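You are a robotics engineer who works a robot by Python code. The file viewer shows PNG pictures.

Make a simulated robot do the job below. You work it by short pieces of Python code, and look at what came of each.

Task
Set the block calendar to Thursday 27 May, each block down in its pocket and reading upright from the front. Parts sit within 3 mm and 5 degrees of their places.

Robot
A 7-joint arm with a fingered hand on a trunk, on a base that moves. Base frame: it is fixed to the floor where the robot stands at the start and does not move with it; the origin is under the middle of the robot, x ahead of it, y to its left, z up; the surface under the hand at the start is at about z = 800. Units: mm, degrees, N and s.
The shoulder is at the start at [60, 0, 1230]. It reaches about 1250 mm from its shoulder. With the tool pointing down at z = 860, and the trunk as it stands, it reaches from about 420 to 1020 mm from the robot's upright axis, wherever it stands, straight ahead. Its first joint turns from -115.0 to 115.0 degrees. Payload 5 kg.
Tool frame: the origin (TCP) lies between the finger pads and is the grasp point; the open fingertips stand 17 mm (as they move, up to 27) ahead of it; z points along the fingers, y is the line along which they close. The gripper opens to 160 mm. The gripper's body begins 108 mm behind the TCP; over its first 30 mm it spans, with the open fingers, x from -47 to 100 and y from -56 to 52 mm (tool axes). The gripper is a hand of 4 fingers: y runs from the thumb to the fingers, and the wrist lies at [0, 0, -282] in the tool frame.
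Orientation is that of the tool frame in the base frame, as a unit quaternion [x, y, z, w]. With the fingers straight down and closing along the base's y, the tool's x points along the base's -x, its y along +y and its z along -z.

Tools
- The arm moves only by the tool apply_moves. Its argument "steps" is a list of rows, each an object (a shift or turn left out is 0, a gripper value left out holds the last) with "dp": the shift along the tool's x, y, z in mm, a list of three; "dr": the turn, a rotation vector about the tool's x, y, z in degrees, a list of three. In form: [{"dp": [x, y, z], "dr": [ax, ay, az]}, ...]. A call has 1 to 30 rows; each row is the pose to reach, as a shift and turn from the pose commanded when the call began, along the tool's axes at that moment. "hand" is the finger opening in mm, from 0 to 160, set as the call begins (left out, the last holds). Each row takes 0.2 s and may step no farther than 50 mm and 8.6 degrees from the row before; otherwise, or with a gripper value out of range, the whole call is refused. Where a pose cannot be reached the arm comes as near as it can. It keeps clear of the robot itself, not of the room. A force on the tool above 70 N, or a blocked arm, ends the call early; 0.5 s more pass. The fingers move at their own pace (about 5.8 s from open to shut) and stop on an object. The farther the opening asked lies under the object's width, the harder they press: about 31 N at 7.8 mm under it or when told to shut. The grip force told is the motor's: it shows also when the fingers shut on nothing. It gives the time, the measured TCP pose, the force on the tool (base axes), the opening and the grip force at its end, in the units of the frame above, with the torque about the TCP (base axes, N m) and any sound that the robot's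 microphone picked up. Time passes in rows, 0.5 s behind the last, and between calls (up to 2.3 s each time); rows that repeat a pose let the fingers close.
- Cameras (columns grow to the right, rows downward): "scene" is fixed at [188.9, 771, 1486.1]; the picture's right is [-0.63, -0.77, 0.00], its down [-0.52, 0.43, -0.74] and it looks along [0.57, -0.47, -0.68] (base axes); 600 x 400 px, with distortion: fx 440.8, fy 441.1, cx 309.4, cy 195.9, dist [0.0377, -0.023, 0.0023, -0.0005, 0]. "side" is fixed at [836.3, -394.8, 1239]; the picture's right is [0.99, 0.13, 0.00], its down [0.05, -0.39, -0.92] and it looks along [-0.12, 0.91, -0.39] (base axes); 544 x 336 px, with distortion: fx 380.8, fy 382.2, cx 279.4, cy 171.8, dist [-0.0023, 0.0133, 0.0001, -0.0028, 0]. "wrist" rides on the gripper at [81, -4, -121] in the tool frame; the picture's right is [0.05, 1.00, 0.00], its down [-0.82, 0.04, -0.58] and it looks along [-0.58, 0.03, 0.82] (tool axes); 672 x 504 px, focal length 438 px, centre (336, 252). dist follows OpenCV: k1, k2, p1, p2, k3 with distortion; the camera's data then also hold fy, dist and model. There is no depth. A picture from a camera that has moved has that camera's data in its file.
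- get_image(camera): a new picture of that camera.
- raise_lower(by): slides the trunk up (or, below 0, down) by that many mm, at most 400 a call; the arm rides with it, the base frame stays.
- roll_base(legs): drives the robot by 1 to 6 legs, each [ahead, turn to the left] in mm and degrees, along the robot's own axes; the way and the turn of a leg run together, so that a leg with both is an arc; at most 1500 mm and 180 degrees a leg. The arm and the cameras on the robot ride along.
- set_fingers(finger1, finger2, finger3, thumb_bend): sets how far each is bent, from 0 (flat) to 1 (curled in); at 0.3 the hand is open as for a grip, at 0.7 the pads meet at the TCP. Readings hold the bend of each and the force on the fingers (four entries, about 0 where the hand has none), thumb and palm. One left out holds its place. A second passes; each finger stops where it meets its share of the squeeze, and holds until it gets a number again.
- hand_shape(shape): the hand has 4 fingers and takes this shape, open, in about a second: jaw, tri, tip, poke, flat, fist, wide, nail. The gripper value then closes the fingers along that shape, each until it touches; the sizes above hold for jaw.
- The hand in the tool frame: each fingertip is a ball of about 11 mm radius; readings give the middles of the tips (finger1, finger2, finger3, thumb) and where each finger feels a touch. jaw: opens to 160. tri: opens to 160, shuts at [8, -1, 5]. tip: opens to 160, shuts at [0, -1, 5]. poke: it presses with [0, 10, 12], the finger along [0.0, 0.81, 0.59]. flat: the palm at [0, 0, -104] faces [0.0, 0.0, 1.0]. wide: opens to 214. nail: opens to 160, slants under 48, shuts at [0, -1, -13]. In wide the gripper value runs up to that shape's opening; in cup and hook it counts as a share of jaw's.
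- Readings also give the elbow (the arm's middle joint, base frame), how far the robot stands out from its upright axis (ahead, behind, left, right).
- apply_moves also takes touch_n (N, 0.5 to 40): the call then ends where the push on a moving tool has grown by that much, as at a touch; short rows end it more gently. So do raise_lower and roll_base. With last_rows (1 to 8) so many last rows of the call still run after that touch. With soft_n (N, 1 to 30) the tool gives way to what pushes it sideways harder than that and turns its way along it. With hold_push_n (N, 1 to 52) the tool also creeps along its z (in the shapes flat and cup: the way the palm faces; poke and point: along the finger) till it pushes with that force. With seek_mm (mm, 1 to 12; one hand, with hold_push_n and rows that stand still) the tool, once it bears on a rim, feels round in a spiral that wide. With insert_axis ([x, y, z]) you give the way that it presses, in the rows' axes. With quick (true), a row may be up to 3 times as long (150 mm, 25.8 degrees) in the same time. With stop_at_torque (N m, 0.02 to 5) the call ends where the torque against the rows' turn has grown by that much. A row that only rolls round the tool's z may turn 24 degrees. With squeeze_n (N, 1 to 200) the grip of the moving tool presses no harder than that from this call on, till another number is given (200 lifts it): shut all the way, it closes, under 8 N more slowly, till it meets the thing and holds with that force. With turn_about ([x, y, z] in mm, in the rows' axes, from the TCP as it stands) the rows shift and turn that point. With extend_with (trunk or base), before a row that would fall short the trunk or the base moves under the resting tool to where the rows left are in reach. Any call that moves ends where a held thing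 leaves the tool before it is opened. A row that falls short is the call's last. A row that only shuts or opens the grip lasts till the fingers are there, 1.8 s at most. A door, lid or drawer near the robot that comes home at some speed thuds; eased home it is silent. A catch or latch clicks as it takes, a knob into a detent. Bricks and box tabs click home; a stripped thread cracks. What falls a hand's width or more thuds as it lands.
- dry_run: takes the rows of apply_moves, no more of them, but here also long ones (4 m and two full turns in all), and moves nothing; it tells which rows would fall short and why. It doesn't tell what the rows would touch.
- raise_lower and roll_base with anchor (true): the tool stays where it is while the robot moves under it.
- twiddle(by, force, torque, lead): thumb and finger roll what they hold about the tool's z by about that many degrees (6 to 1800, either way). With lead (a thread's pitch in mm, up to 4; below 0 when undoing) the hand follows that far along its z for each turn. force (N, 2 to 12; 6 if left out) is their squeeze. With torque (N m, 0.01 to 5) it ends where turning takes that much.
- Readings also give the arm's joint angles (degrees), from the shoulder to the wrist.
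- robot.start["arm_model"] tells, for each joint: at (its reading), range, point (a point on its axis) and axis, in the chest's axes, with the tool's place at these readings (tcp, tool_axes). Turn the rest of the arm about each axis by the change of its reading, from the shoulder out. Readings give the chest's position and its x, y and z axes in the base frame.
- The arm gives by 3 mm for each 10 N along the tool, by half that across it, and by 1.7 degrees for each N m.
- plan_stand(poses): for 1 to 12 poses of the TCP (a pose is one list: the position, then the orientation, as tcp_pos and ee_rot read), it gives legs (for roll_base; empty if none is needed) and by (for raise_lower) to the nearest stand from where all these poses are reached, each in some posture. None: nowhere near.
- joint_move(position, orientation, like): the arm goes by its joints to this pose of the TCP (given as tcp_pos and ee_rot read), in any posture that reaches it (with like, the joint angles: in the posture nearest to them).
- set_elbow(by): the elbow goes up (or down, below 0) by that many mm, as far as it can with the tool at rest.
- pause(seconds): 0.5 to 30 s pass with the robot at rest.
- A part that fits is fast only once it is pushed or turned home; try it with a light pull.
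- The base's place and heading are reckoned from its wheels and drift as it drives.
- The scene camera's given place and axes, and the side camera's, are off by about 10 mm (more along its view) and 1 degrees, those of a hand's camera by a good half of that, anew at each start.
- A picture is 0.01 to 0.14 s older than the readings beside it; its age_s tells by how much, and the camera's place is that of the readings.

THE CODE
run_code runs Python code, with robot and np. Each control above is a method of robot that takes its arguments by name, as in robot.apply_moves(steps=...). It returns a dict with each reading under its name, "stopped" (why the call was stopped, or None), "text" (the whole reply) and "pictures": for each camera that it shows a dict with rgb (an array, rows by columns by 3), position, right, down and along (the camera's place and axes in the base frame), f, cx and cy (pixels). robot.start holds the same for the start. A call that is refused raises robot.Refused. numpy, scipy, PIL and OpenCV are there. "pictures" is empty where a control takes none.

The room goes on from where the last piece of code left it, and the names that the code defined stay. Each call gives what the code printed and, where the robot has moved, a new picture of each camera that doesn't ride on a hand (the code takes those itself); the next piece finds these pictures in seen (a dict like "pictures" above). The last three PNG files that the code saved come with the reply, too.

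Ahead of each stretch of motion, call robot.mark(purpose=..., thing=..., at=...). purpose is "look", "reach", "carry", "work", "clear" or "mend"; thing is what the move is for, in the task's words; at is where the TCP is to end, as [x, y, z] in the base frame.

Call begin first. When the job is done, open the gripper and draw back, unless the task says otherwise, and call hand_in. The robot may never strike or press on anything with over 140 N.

Request:
begin()

```text
The code runs in /workdir/runs/start0.
time_s: 0.0
tcp_pos: [651.2, 225.1, 1121.2]
ee_rot: [0.0, 1.0, 0.0, 0.0]
wrist_force: [0.3, 0.2, 0.1]
moment: [0.02, -0.03, 0.02]
grip_width: 160.0
finger_force: 0.1
shape: jaw
bend: [0.3, 0.3, 0.3, 0.3]
finger forces: [0.0, 0.0, 0.1, 0.0, 0.0, 0.1]
fingertips: [[29.4, 90.3, 6.9], [-0.5, 89.7, 7.2], [-30.8, 90.1, 7.2], [0.2, -91.6, 4.3]]
joint angles: [-2.8, 26.6, 23.1, 104.7, -13.0, 51.3, -58.1]
elbow: [320.1, 30.4, 1657.7]
trunk travel left (down, up): [-585.0, 405.0]
robot x, y, heading: [-2.0, 2.0, 0.1]
stands out: [719.0, 310.0, 350.0, 350.0]
chest position: [-0.1, -0.3, 1229.2]
chest axes: [[1.0, 0.0, -0.0001], [0.0, 1.0, -0.0001], [0.0001, 0.0001, 1.0]]
at 0 s; pictures: scene, side
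```

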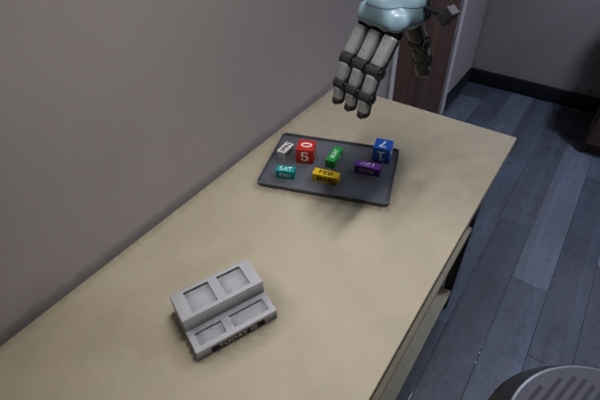

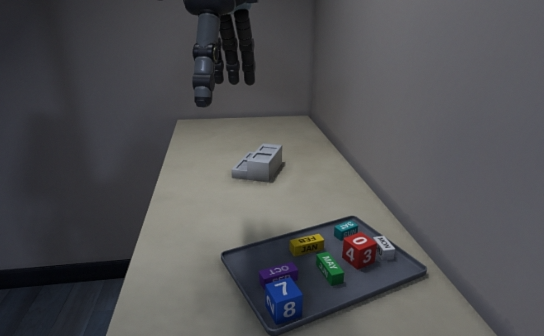

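```python
from PIL import Image
import cv2, json
print(robot.start.keys())
for k,v in robot.start.items():
    if k not in('pictures',): print(k, v)
P={}
for c in ['scene','side','wrist']:
    r=robot.get_image(camera=c)
    P[c]=r['pictures'][c]
    print(c,{k:v for k,v in P[c].items() if k!='rgb'})
def save(p,name,box=None,s=1):
    im=Image.fromarray(p['rgb'] if isinstance(p,dict) else p)
    if box: im=im.crop(box)
    im=im.resize((int(im.width*s),int(im.height*s)),Image.LANCZOS)
    im.save(name)
save(P['scene'],'a.png',(250,120,410,220),7)
save(P['side'],'b.png',(210,200,440,336),5)
save(P['wrist'],'c.png',None,2)
```

```text
dict_keys(['stopped', 'text', 'time_s', 'tcp_pos', 'ee_rot', 'wrist_force', 'moment', 'grip_width', 'finger_force', 'shape', 'bend', 'finger forces', 'fingertips', 'joint angles', 'elbow', 'trunk travel left (down, up)', 'robot x, y, heading', 'stands out', 'chest position', 'chest axes', 'pictures', 'arm_model'])
stopped None
text time_s: 0.0
tcp_pos: [651.2, 225.1, 1121.2]
ee_rot: [0.0, 1.0, 0.0, 0.0]
wrist_force: [0.3, 0.2, 0.1]
moment: [0.02, -0.03, 0.02]
grip_width: 160.0
finger_force: 0.1
shape: jaw
bend: [0.3, 0.3, 0.3, 0.3]
finger forces: [0.0, 0.0, 0.1, 0.0, 0.0, 0.1]
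fingertips: [[29.4, 90.3, 6.9], [-0.5, 89.7, 7.2], [-30.8, 90.1, 7.2], [0.2, -91.6, 4.3]]
joint angles: [-2.8, 26.6, 23.1, 104.7, -13.0, 51.3, -58.1]
elbow: [320.1, 30.4, 1657.7]
trunk travel left (down, up): [-585.0, 405.0]
robot x, y, heading: [-2.0, 2.0, 0.1]
stands out: [719.0, 310.0, 350.0, 350.0]
chest position: [-0.1, -0.3, 1229.2]
chest axes: [[1.0, 0.0, -0.0001], [0.0, 1.0, -0.0001], [0.0001, 0.0001, 1.0]]
time_s 0.0
tcp_pos [651.2, 225.1, 1121.2]
ee_rot [0.0, 1.0, 0.0, 0.0]
wrist_force [0.3, 0.2, 0.1]
moment [0.02, -0.03, 0.02]
grip_width 160.0
finger_force 0.1
shape jaw
bend [0.3, 0.3, 0.3, 0.3]
finger forces [0.0, 0.0, 0.1, 0.0, 0.0, 0.1]
fingertips [[29.4, 90.3, 6.9], [-0.5, 89.7, 7.2], [-30.8, 90.1, 7.2], [0.2, -91.6, 4.3]]
joint angles [-2.8, 26.6, 23.1, 104.7, -13.0, 51.3, -58.1]
elbow [320.1, 30.4, 1657.7]
trunk travel left (down, up) [-585.0, 405.0]
robot x, y, heading [-2.0, 2.0, 0.1]
stands out [719.0, 310.0, 350.0, 350.0]
chest position [-0.1, -0.3, 1229.2]
chest axes [[1.0, 0.0, -0.0001], [0.0, 1.0, -0.0001], [0.0001, 0.0001, 1.0]]
arm_model {'at': [-2.8, 26.63, 23.07, 104.68, -13.0, 51.29, -58.15], 'range': [[-112.0, 112.0], [-18.0, 155.0], [-147.0, 147.0], [2.0, 147.0], [-164.0, 164.0], [-115.0, 115.0], [-172.0, 172.0]], 'point': [[59.9, -0.2, -99.9], [59.9, -0.2, 0.1], [126.9, 3.1, 134.0], [318.0, 29.4, 428.5], [443.2, 95.8, 369.2], [650.9, 224.9, 173.2], [650.9, 224.9, 103.2]], 'axis': [[0.0001, 0.0001, -1.0], [-0.0489, 0.9988, 0.0001], [0.4477, 0.0218, 0.8939], [-0.3949, 0.9018, 0.1758], [0.6627, 0.4121, -0.6253], [-0.5279, 0.8493, 0.0002], [0.0, 0.0002, -1.0]], 'slides': [False, False, False, False, False, False, False], 'tcp': [650.9, 224.9, -108.5], 'tool_axes': [[-1.0, -0.0002, 0.0], [-0.0002, 1.0, 0.0002], [0.0, 0.0002, -1.0]]}
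scene {'position': array([ 188.9,  771. , 1486.1]), 'right': array([-0.6334, -0.7738,  0.    ]), 'down': array([-0.5229,  0.4281, -0.7371]), 'along': array([ 0.5704, -0.4669, -0.6758]), 'f': 440.8, 'cx': 309.4, 'cy': 195.9, 'fy': 441.1, 'dist': array([ 0.0377, -0.023 ,  0.0023, -0.0005,  0.    ]), 'model': 'radial', 'age_s': 0.088}
side {'position': array([ 836.3, -394.8, 1239. ]), 'right': array([0.9914, 0.1311, 0.    ]), 'down': array([ 0.0509, -0.3853, -0.9214]), 'along': array([-0.1208,  0.9134, -0.3887]), 'f': 380.8, 'cx': 279.4, 'cy': 171.8, 'fy': 382.2, 'dist': array([-0.0023,  0.0133,  0.0001, -0.0028,  0.    ]), 'model': 'radial', 'age_s': 0.078}
wrist {'position': array([ 568.4,  221. , 1242.4]), 'right': array([-0.0532,  0.9986,  0.0011]), 'down': array([0.8153, 0.0428, 0.5774]), 'along': array([ 0.5767,  0.0316, -0.8164]), 'f': 437.9, 'cx': 336.0, 'cy': 252.0, 'age_s': 0.071}
at 0 s; pictures: a.png, b.png, c.png
```

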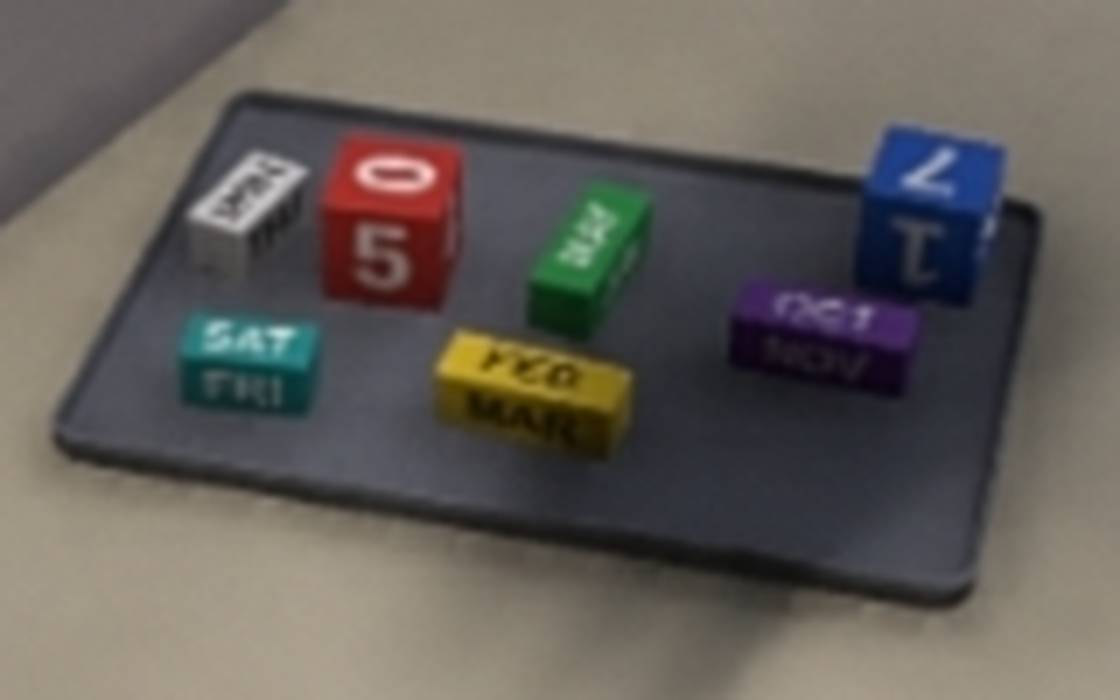

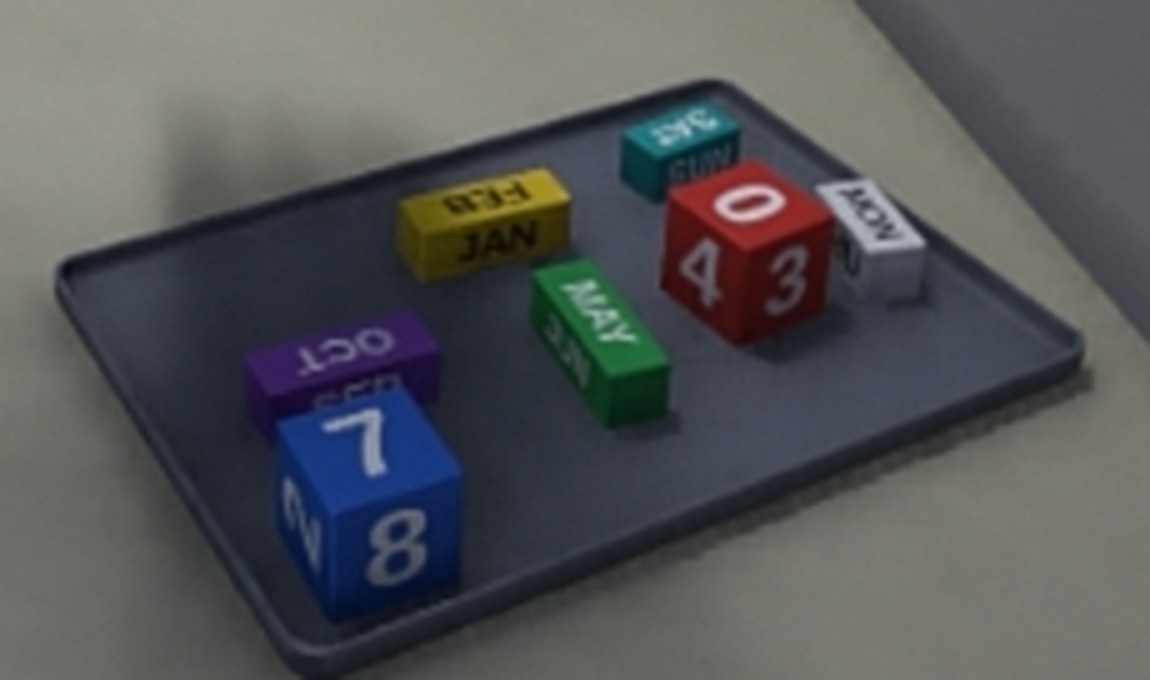

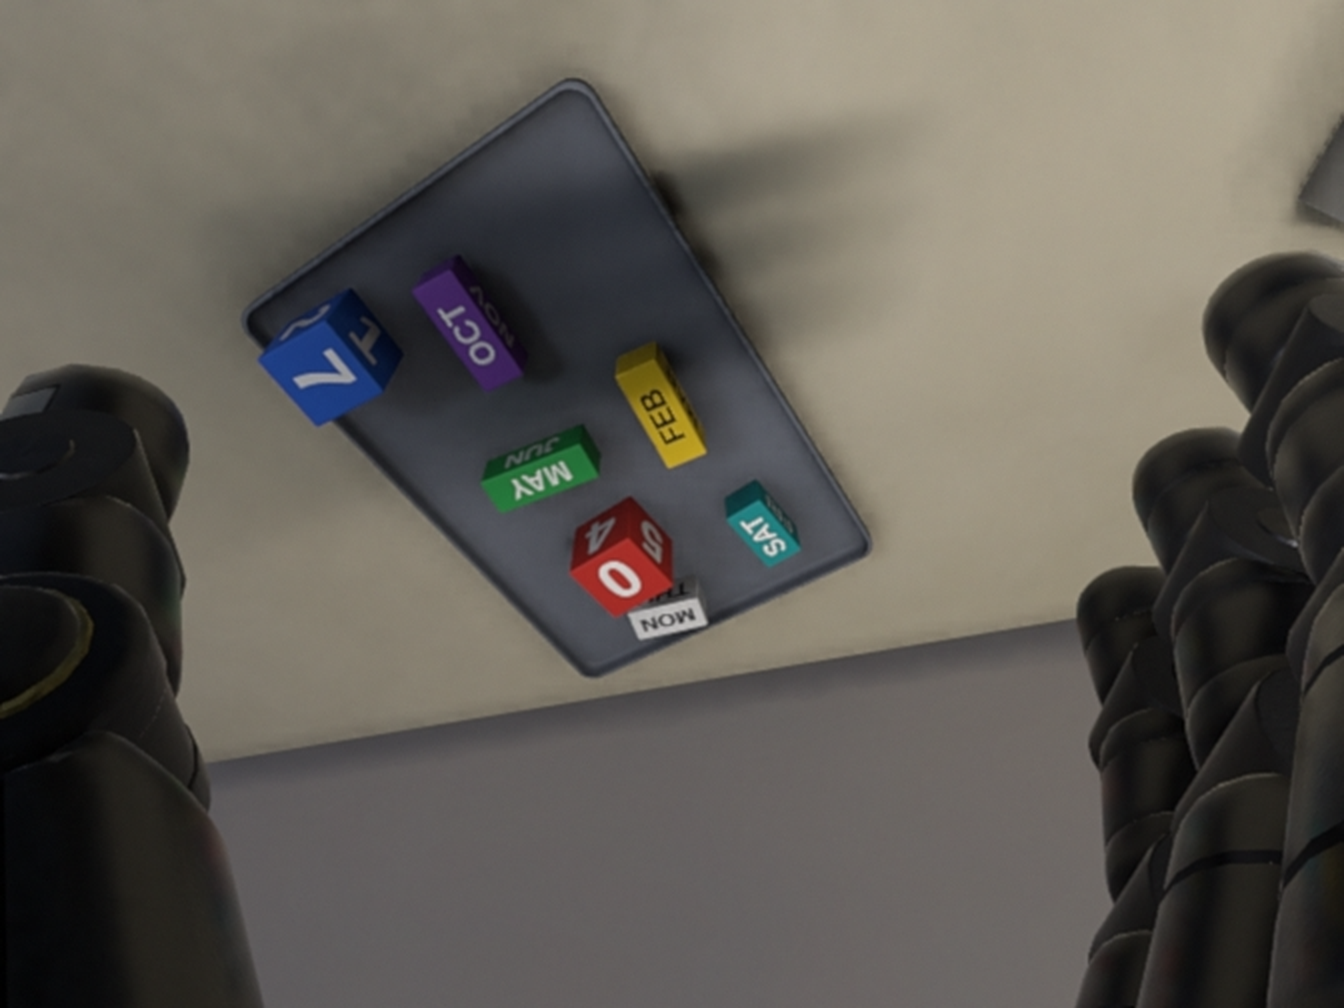

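```python
def grab(c,n=8):
    ps=[robot.get_image(camera=c)['pictures'][c] for i in range(n)]
    p=dict(ps[-1]); p['rgb']=np.clip(np.mean([q['rgb'].astype(float) for q in ps],0)+.5,0,255).astype(np.uint8)
    return p
P0={c:grab(c,12) for c in ['scene','side','wrist']}
def zoom(p,name,box,s,gamma=1.0,grid=10):
    from PIL import ImageDraw
    a=p['rgb'] if isinstance(p,dict) else p
    a=(255*(a/255.)**gamma).astype(np.uint8)
    im=Image.fromarray(a).crop(box)
    im=im.resize((int(im.width*s),int(im.height*s)),Image.BICUBIC)
    d=ImageDraw.Draw(im)
    if grid:
        for x in range((box[0]//grid+1)*grid,box[2],grid):
            X=(x-box[0]+.5)*s; d.line([(X,0),(X,8)],fill=(255,255,0)); d.text((X+2,8),str(x),fill=(255,255,0))
        for y in range((box[1]//grid+1)*grid,box[3],grid):
            Y=(y-box[1]+.5)*s; d.line([(0,Y),(8,Y)],fill=(255,255,0)); d.text((10,Y-5),str(y),fill=(255,255,0))
    im.save(name); return im
zoom(P0['scene'],'a.png',(160,250,290,370),8)
zoom(P0['side'],'b.png',(220,135,295,190),14)
zoom(P0['wrist'],'c.png',(220,190,420,340),6,0.7)
```

```text
at 0 s; pictures: a.png, b.png, c.png
```

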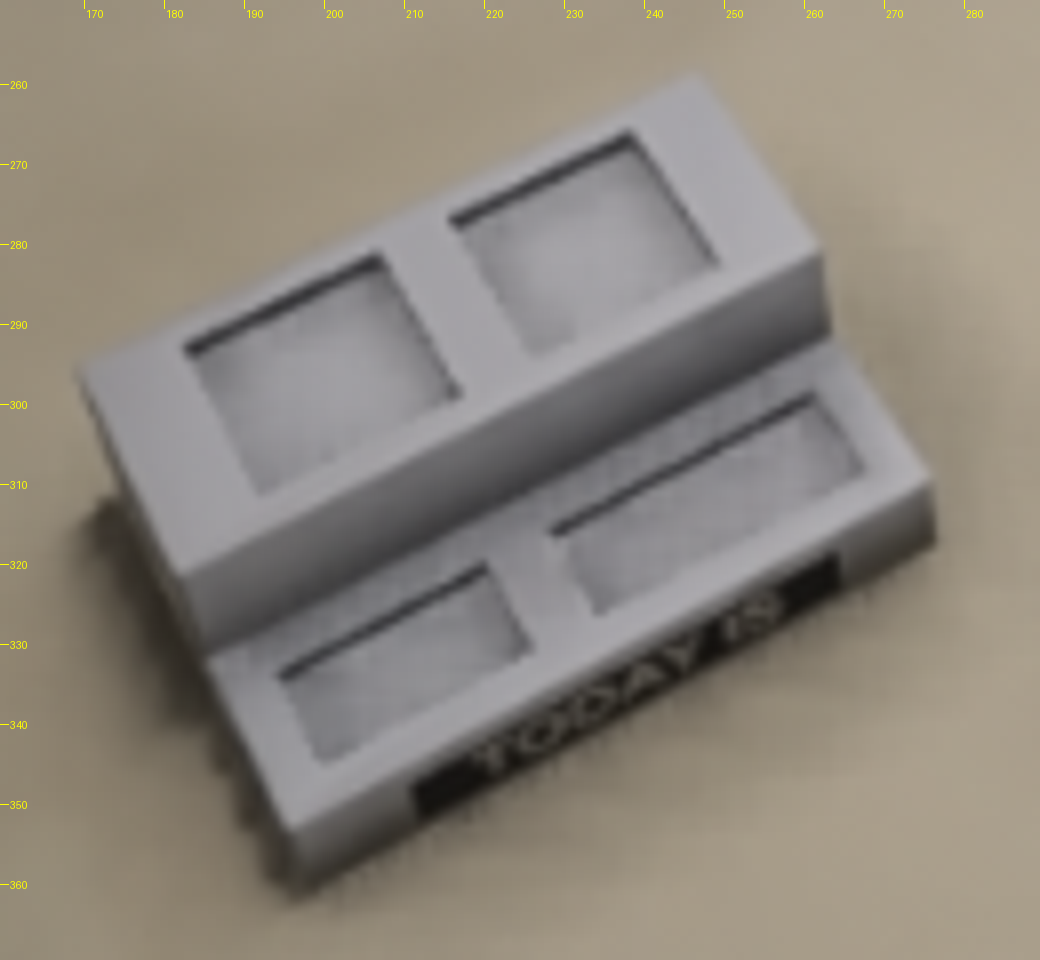

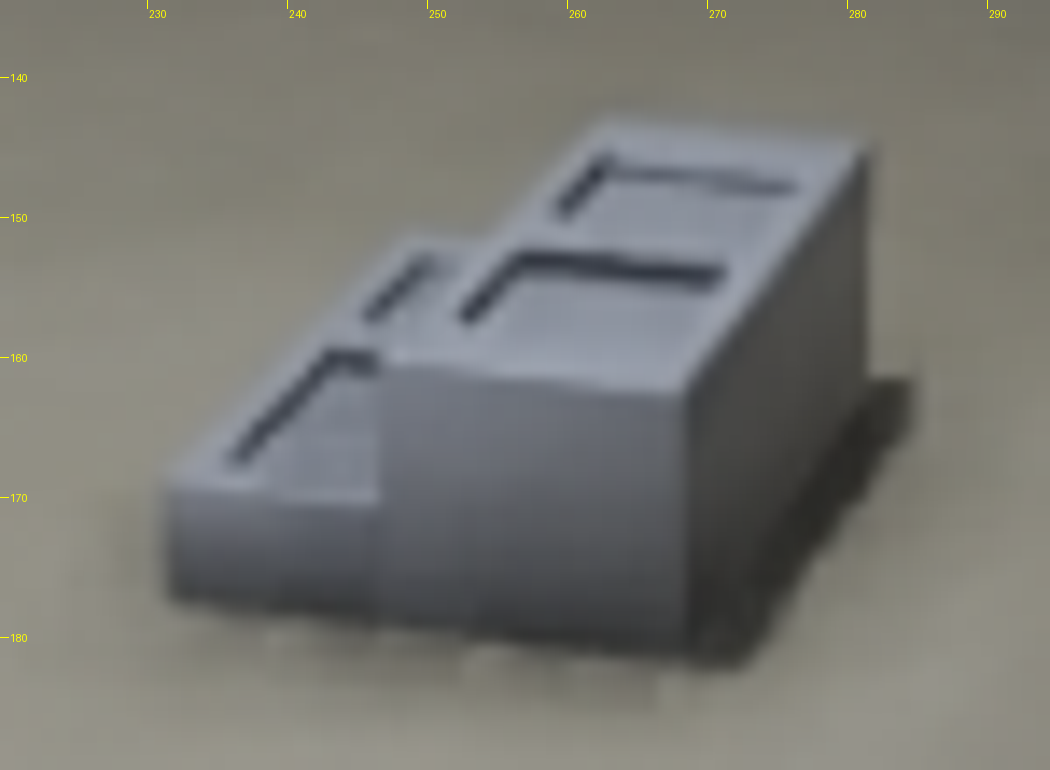

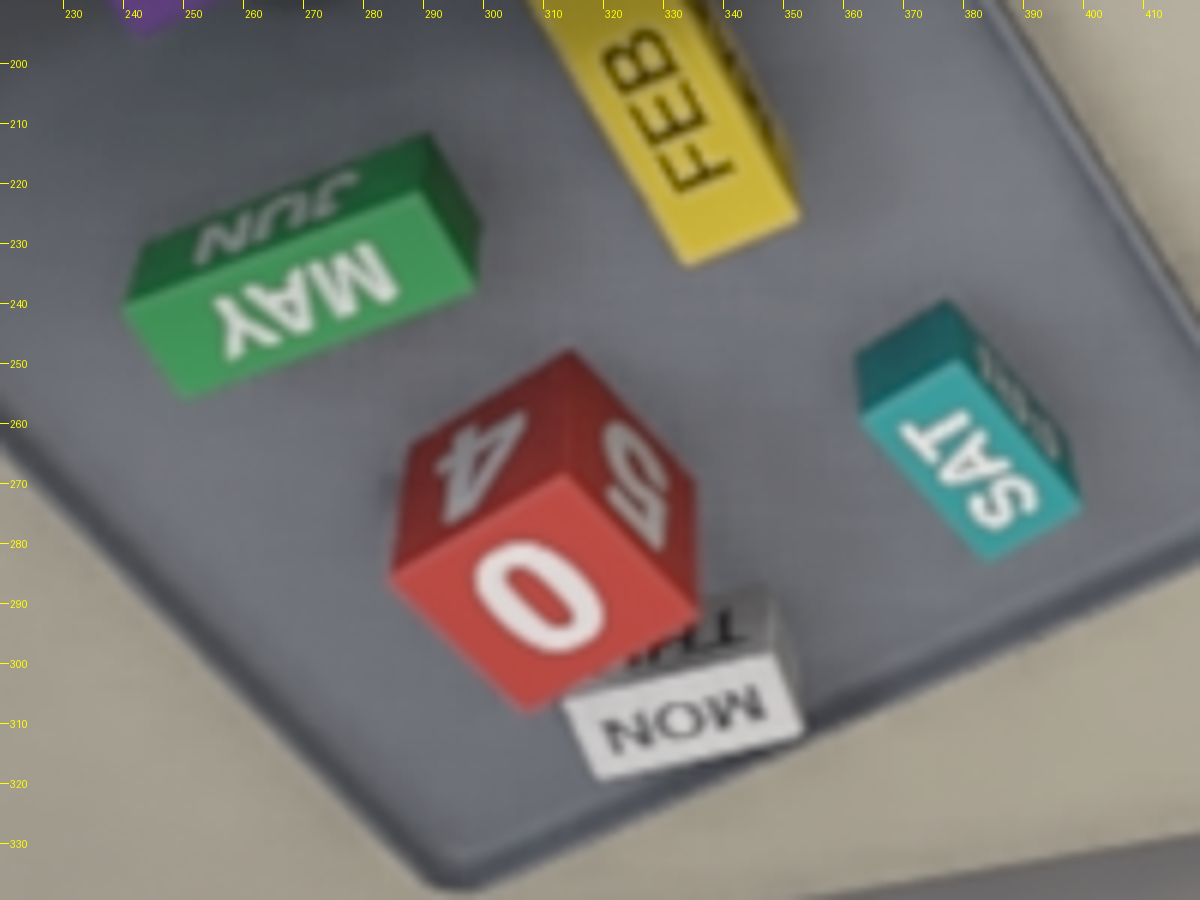

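```python
zoom(P0['scene'],'a.png',(265,130,345,190),14,0.7,5)
zoom(P0['scene'],'b.png',(320,130,400,190),14,0.7,5)
zoom(P0['wrist'],'c.png',(115,115,285,225),7,0.7)
```

```text
at 0 s; pictures: a.png, b.png, c.png
```

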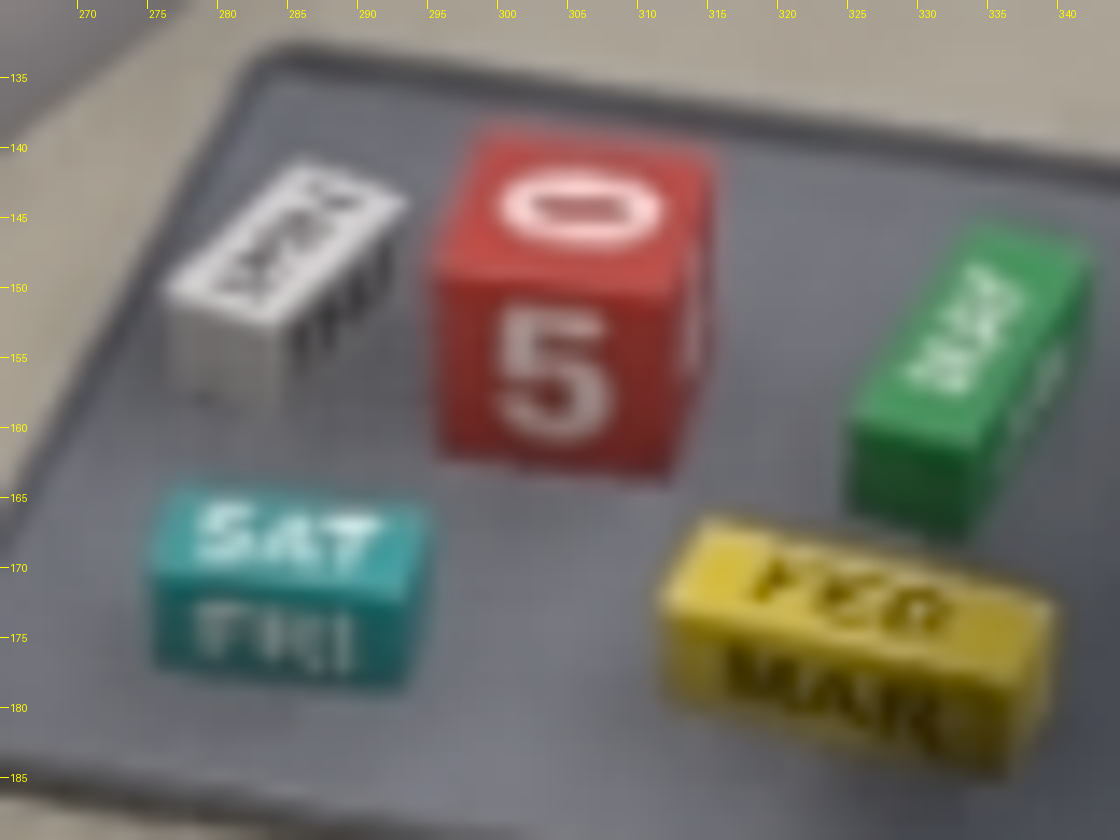

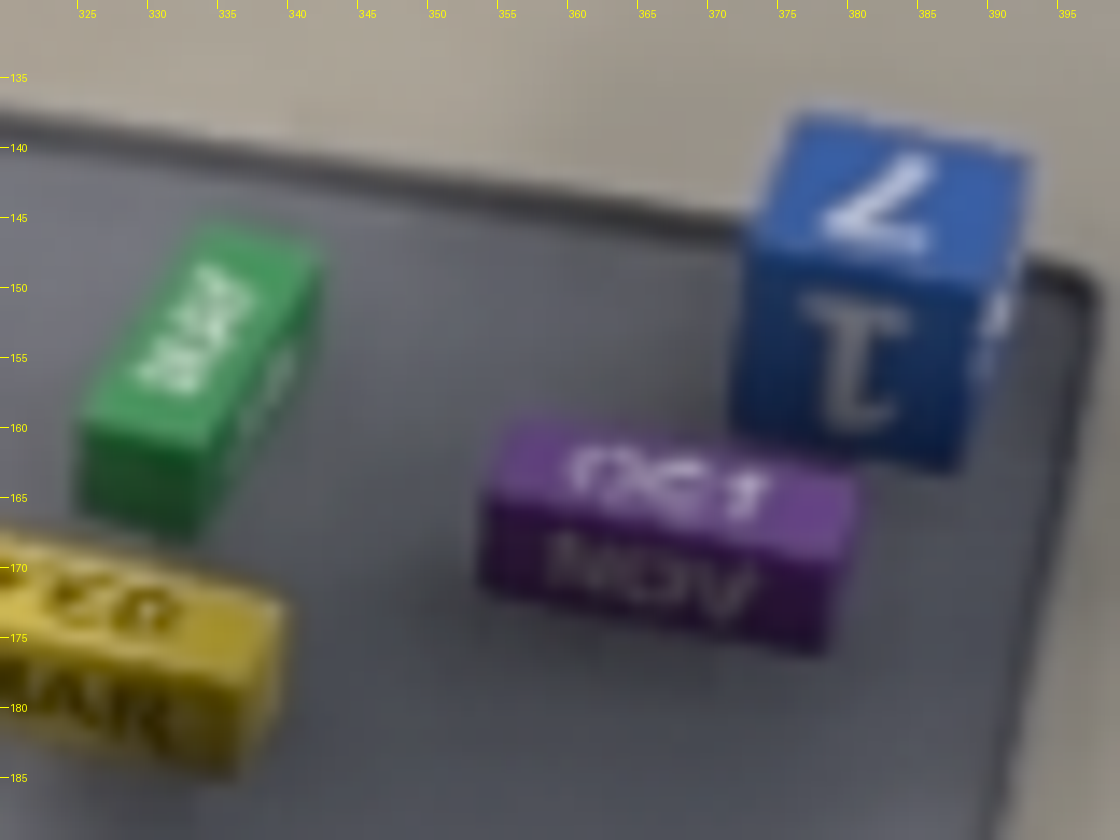

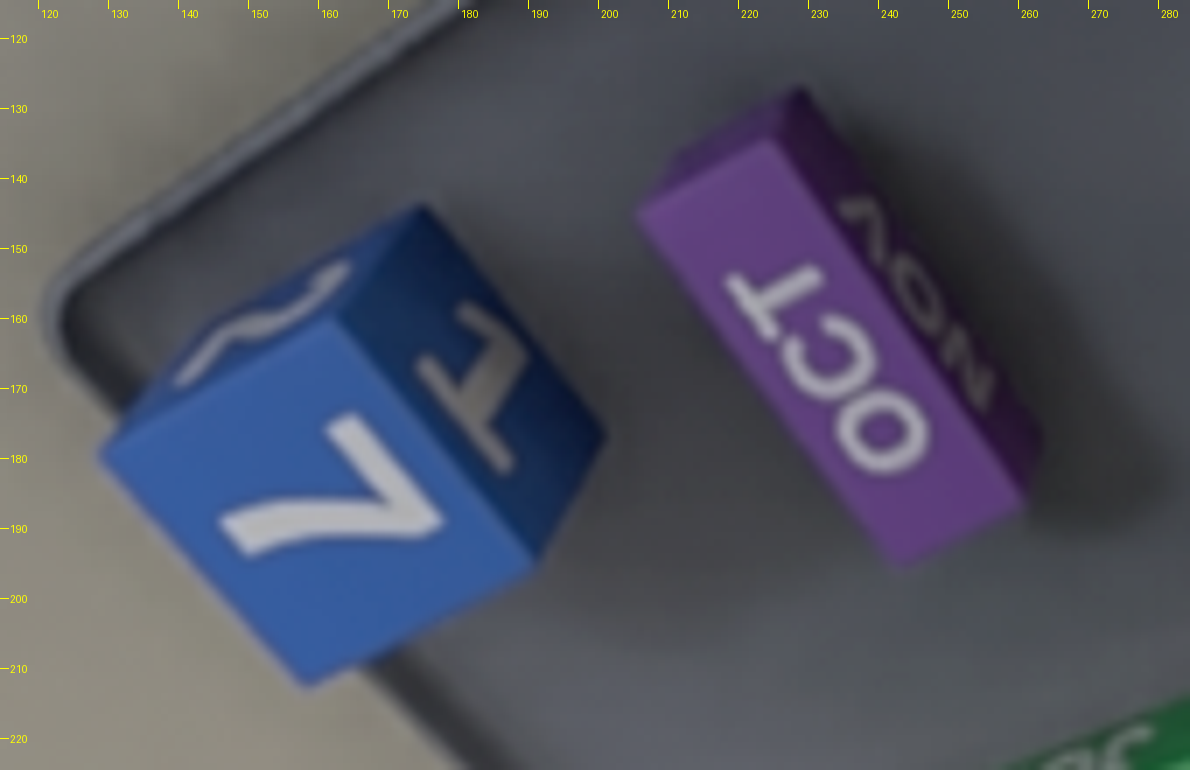

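```python
zoom(P0['side'],'a.png',(305,215,405,290),12,0.6,5)
zoom(P0['side'],'b.png',(245,225,345,336),10,0.6,5)
def ray(p,u,v):
    fx=p['f']; fy=p.get('fy',fx)
    K=np.array([[fx,0,p['cx']],[0,fy,p['cy']],[0,0,1.]])
    d=np.array(p.get('dist',np.zeros(5)),float)
    x,y=cv2.undistortPoints(np.array([[[u,v]]],float),K,d)[0,0]
    r=x*np.array(p['right'])+y*np.array(p['down'])+np.array(p['along'])
    return np.array(p['position'],float), r/np.linalg.norm(r)
def onz(p,u,v,z):
    o,r=ray(p,u,v); return o+r*(z-o[2])/r[2]
def tri(obs):
    A=np.zeros((3,3));b=np.zeros(3)
    rs=[ray(*o) for o in obs]
    for o,r in rs:
        M=np.eye(3)-np.outer(r,r);A+=M;b+=M@o
    X=np.linalg.solve(A,b)
    return X.round(1),[round(float(np.linalg.norm(np.cross(X-o,r))),1) for o,r in rs]
S,D,W=P0['scene'],P0['side'],P0['wrist']
for n,a,b in [('upper back left',(169,295.5),(281.5,144.5)),('upper back right',(246.5,258.3),(268.3,162.3)),('upper front right',(262,280.3),(246.6,160.3)),('upper front left',(182,321.3),(262.3,142.8)),('lower front right',(276,309),(231.3,168.6)),('lower front left',(196,353),(248.3,151.2)),('bot front right',(276.5,317),(231.5,177.3))]:
    print(n,tri([(S,*a),(D,*b)]))
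```

```text
upper back left (array([689.9, 680. , 861.9]), [13.0, 13.0])
upper back right (array([673.1, 535.3, 861.4]), [12.0, 12.0])
upper front right (array([612.9, 542.3, 862.4]), [11.3, 11.3])
upper front left (array([630. , 686.6, 863.1]), [12.8, 12.8])
lower front right (array([567. , 548.2, 833.9]), [11.7, 11.7])
lower front left (array([584.5, 691.9, 833. ]), [12.4, 12.4])
bot front right (array([567. , 548. , 808.3]), [10.9, 10.9])
at 0 s; pictures: a.png, b.png
```

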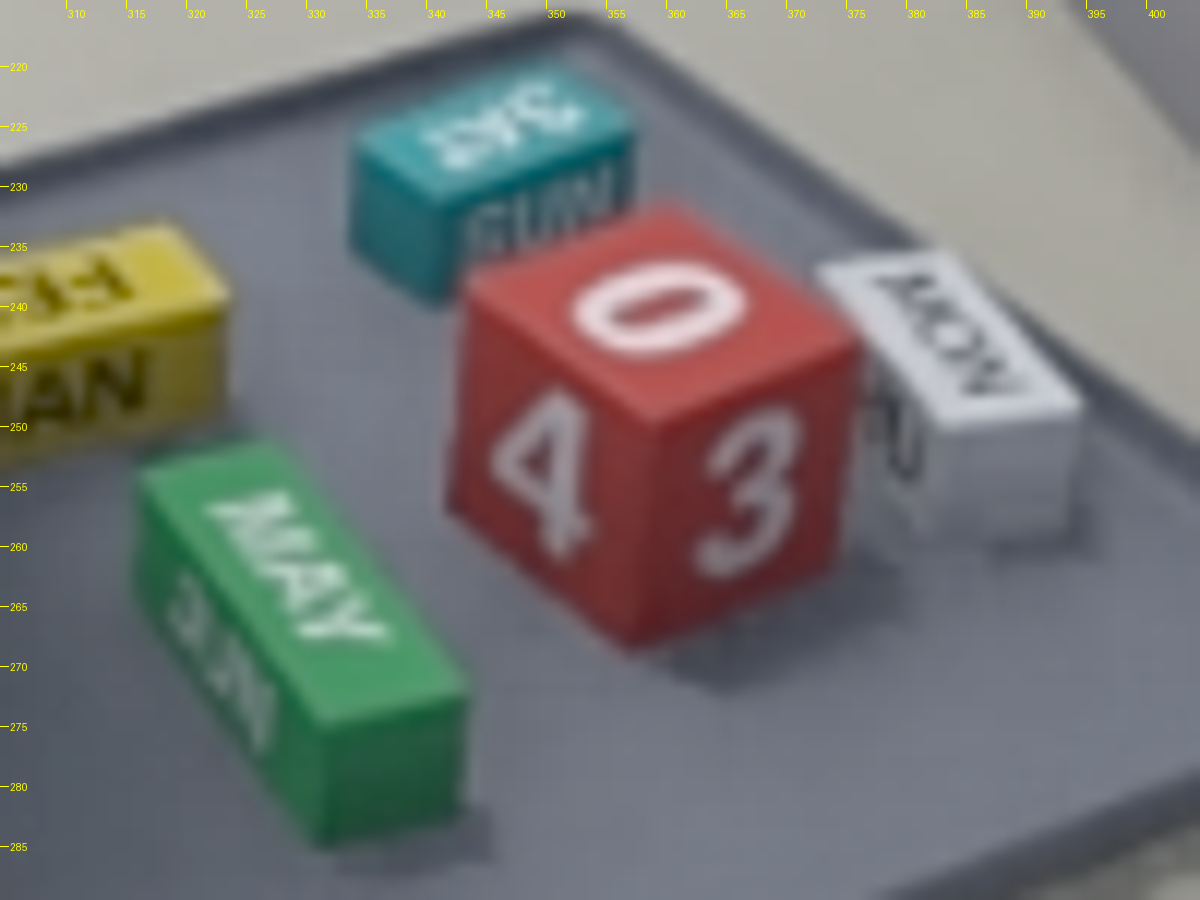

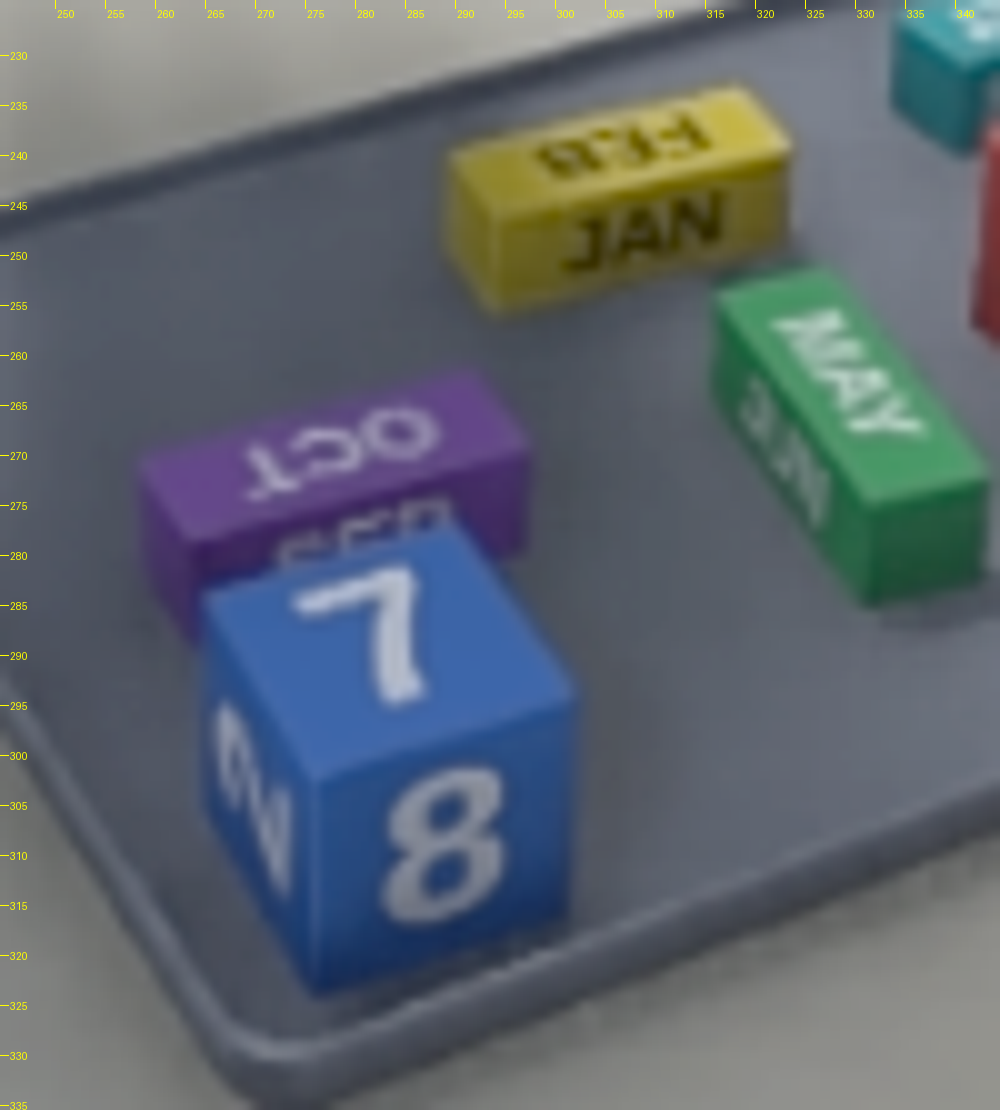

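```python
from scipy.spatial.transform import Rotation as Rot
from scipy.optimize import least_squares
def Z(box,s): return lambda X,Y:(box[0]+X/s-.5,box[1]+Y/s-.5)
w1=Z((220,190),6); w2=Z((115,115),7); s1=Z((265,130),14); s2=Z((320,130),14); d1=Z((305,215),12); d2=Z((245,225),10); s3=Z((160,250),8); d3=Z((220,135),14)
for n,pts,z in [('green',[w1(122,308),w1(420,190),w1(478,290),w1(188,400)],826),('red',[w1(388,578),w1(565,473),w1(700,612),w1(528,715)],844),('white',[w1(562,700),w1(773,652),w1(806,733),w1(598,781)],826),('teal',[w1(861,415),w1(957,360),w1(1083,510),w1(988,565)],826),('blue',[w2(97,455),w2(330,315),w2(538,567),w2(307,692)],844),('purple',[w2(636,212),w2(768,137),w2(1028,505),w2(902,573)],826),('yellow',[(308,189.5),(327,180.5),w1(800,217),w1(688,267)],826)]:
    Q=np.array([onz(W,*p,z) for p in pts]); print(n,Q[:,:2].round(1).tolist(),Q.mean(0).round(1),[round(np.linalg.norm(Q[i]-Q[i-1]),1) for i in range(4)])
zoom(P0['scene'],'a.png',(320,0,470,130),7,0.6)
zoom(P0['side'],'b.png',(170,0,280,120),8,0.5)
```

```text
green [[852.7, 126.4], [823.4, 183.4], [845.0, 194.2], [873.8, 137.7]] [848.7 160.4 826. ] [np.float64(23.9), np.float64(64.0), np.float64(24.2), np.float64(63.4)]
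red [[901.8, 178.0], [874.0, 212.1], [907.3, 239.7], [936.7, 206.0]] [905. 209. 844.] [np.float64(44.7), np.float64(44.0), np.float64(43.2), np.float64(44.6)]
white [[948.6, 212.5], [932.8, 256.4], [955.4, 265.1], [971.9, 220.9]] [952.2 238.7 826. ] [np.float64(24.8), np.float64(46.7), np.float64(24.2), np.float64(47.2)]
teal [[870.5, 269.4], [856.4, 286.8], [891.8, 316.2], [907.0, 298.7]] [881.4 292.7 826. ] [np.float64(46.8), np.float64(22.4), np.float64(46.0), np.float64(23.2)]
blue [[772.3, 25.0], [749.0, 61.8], [787.0, 85.2], [810.0, 47.8]] [779.6  55.  844. ] [np.float64(44.1), np.float64(43.6), np.float64(44.6), np.float64(43.9)]
purple [[739.2, 100.7], [727.2, 120.4], [782.5, 154.1], [795.0, 134.4]] [761.  127.4 826. ] [np.float64(65.2), np.float64(23.1), np.float64(64.7), np.float64(23.4)]
yellow [[783.2, 203.2], [771.7, 222.9], [825.6, 254.0], [837.7, 233.7]] [804.6 228.4 826. ] [np.float64(62.5), np.float64(22.8), np.float64(62.2), np.float64(23.6)]
at 0 s; pictures: a.png, b.png
```

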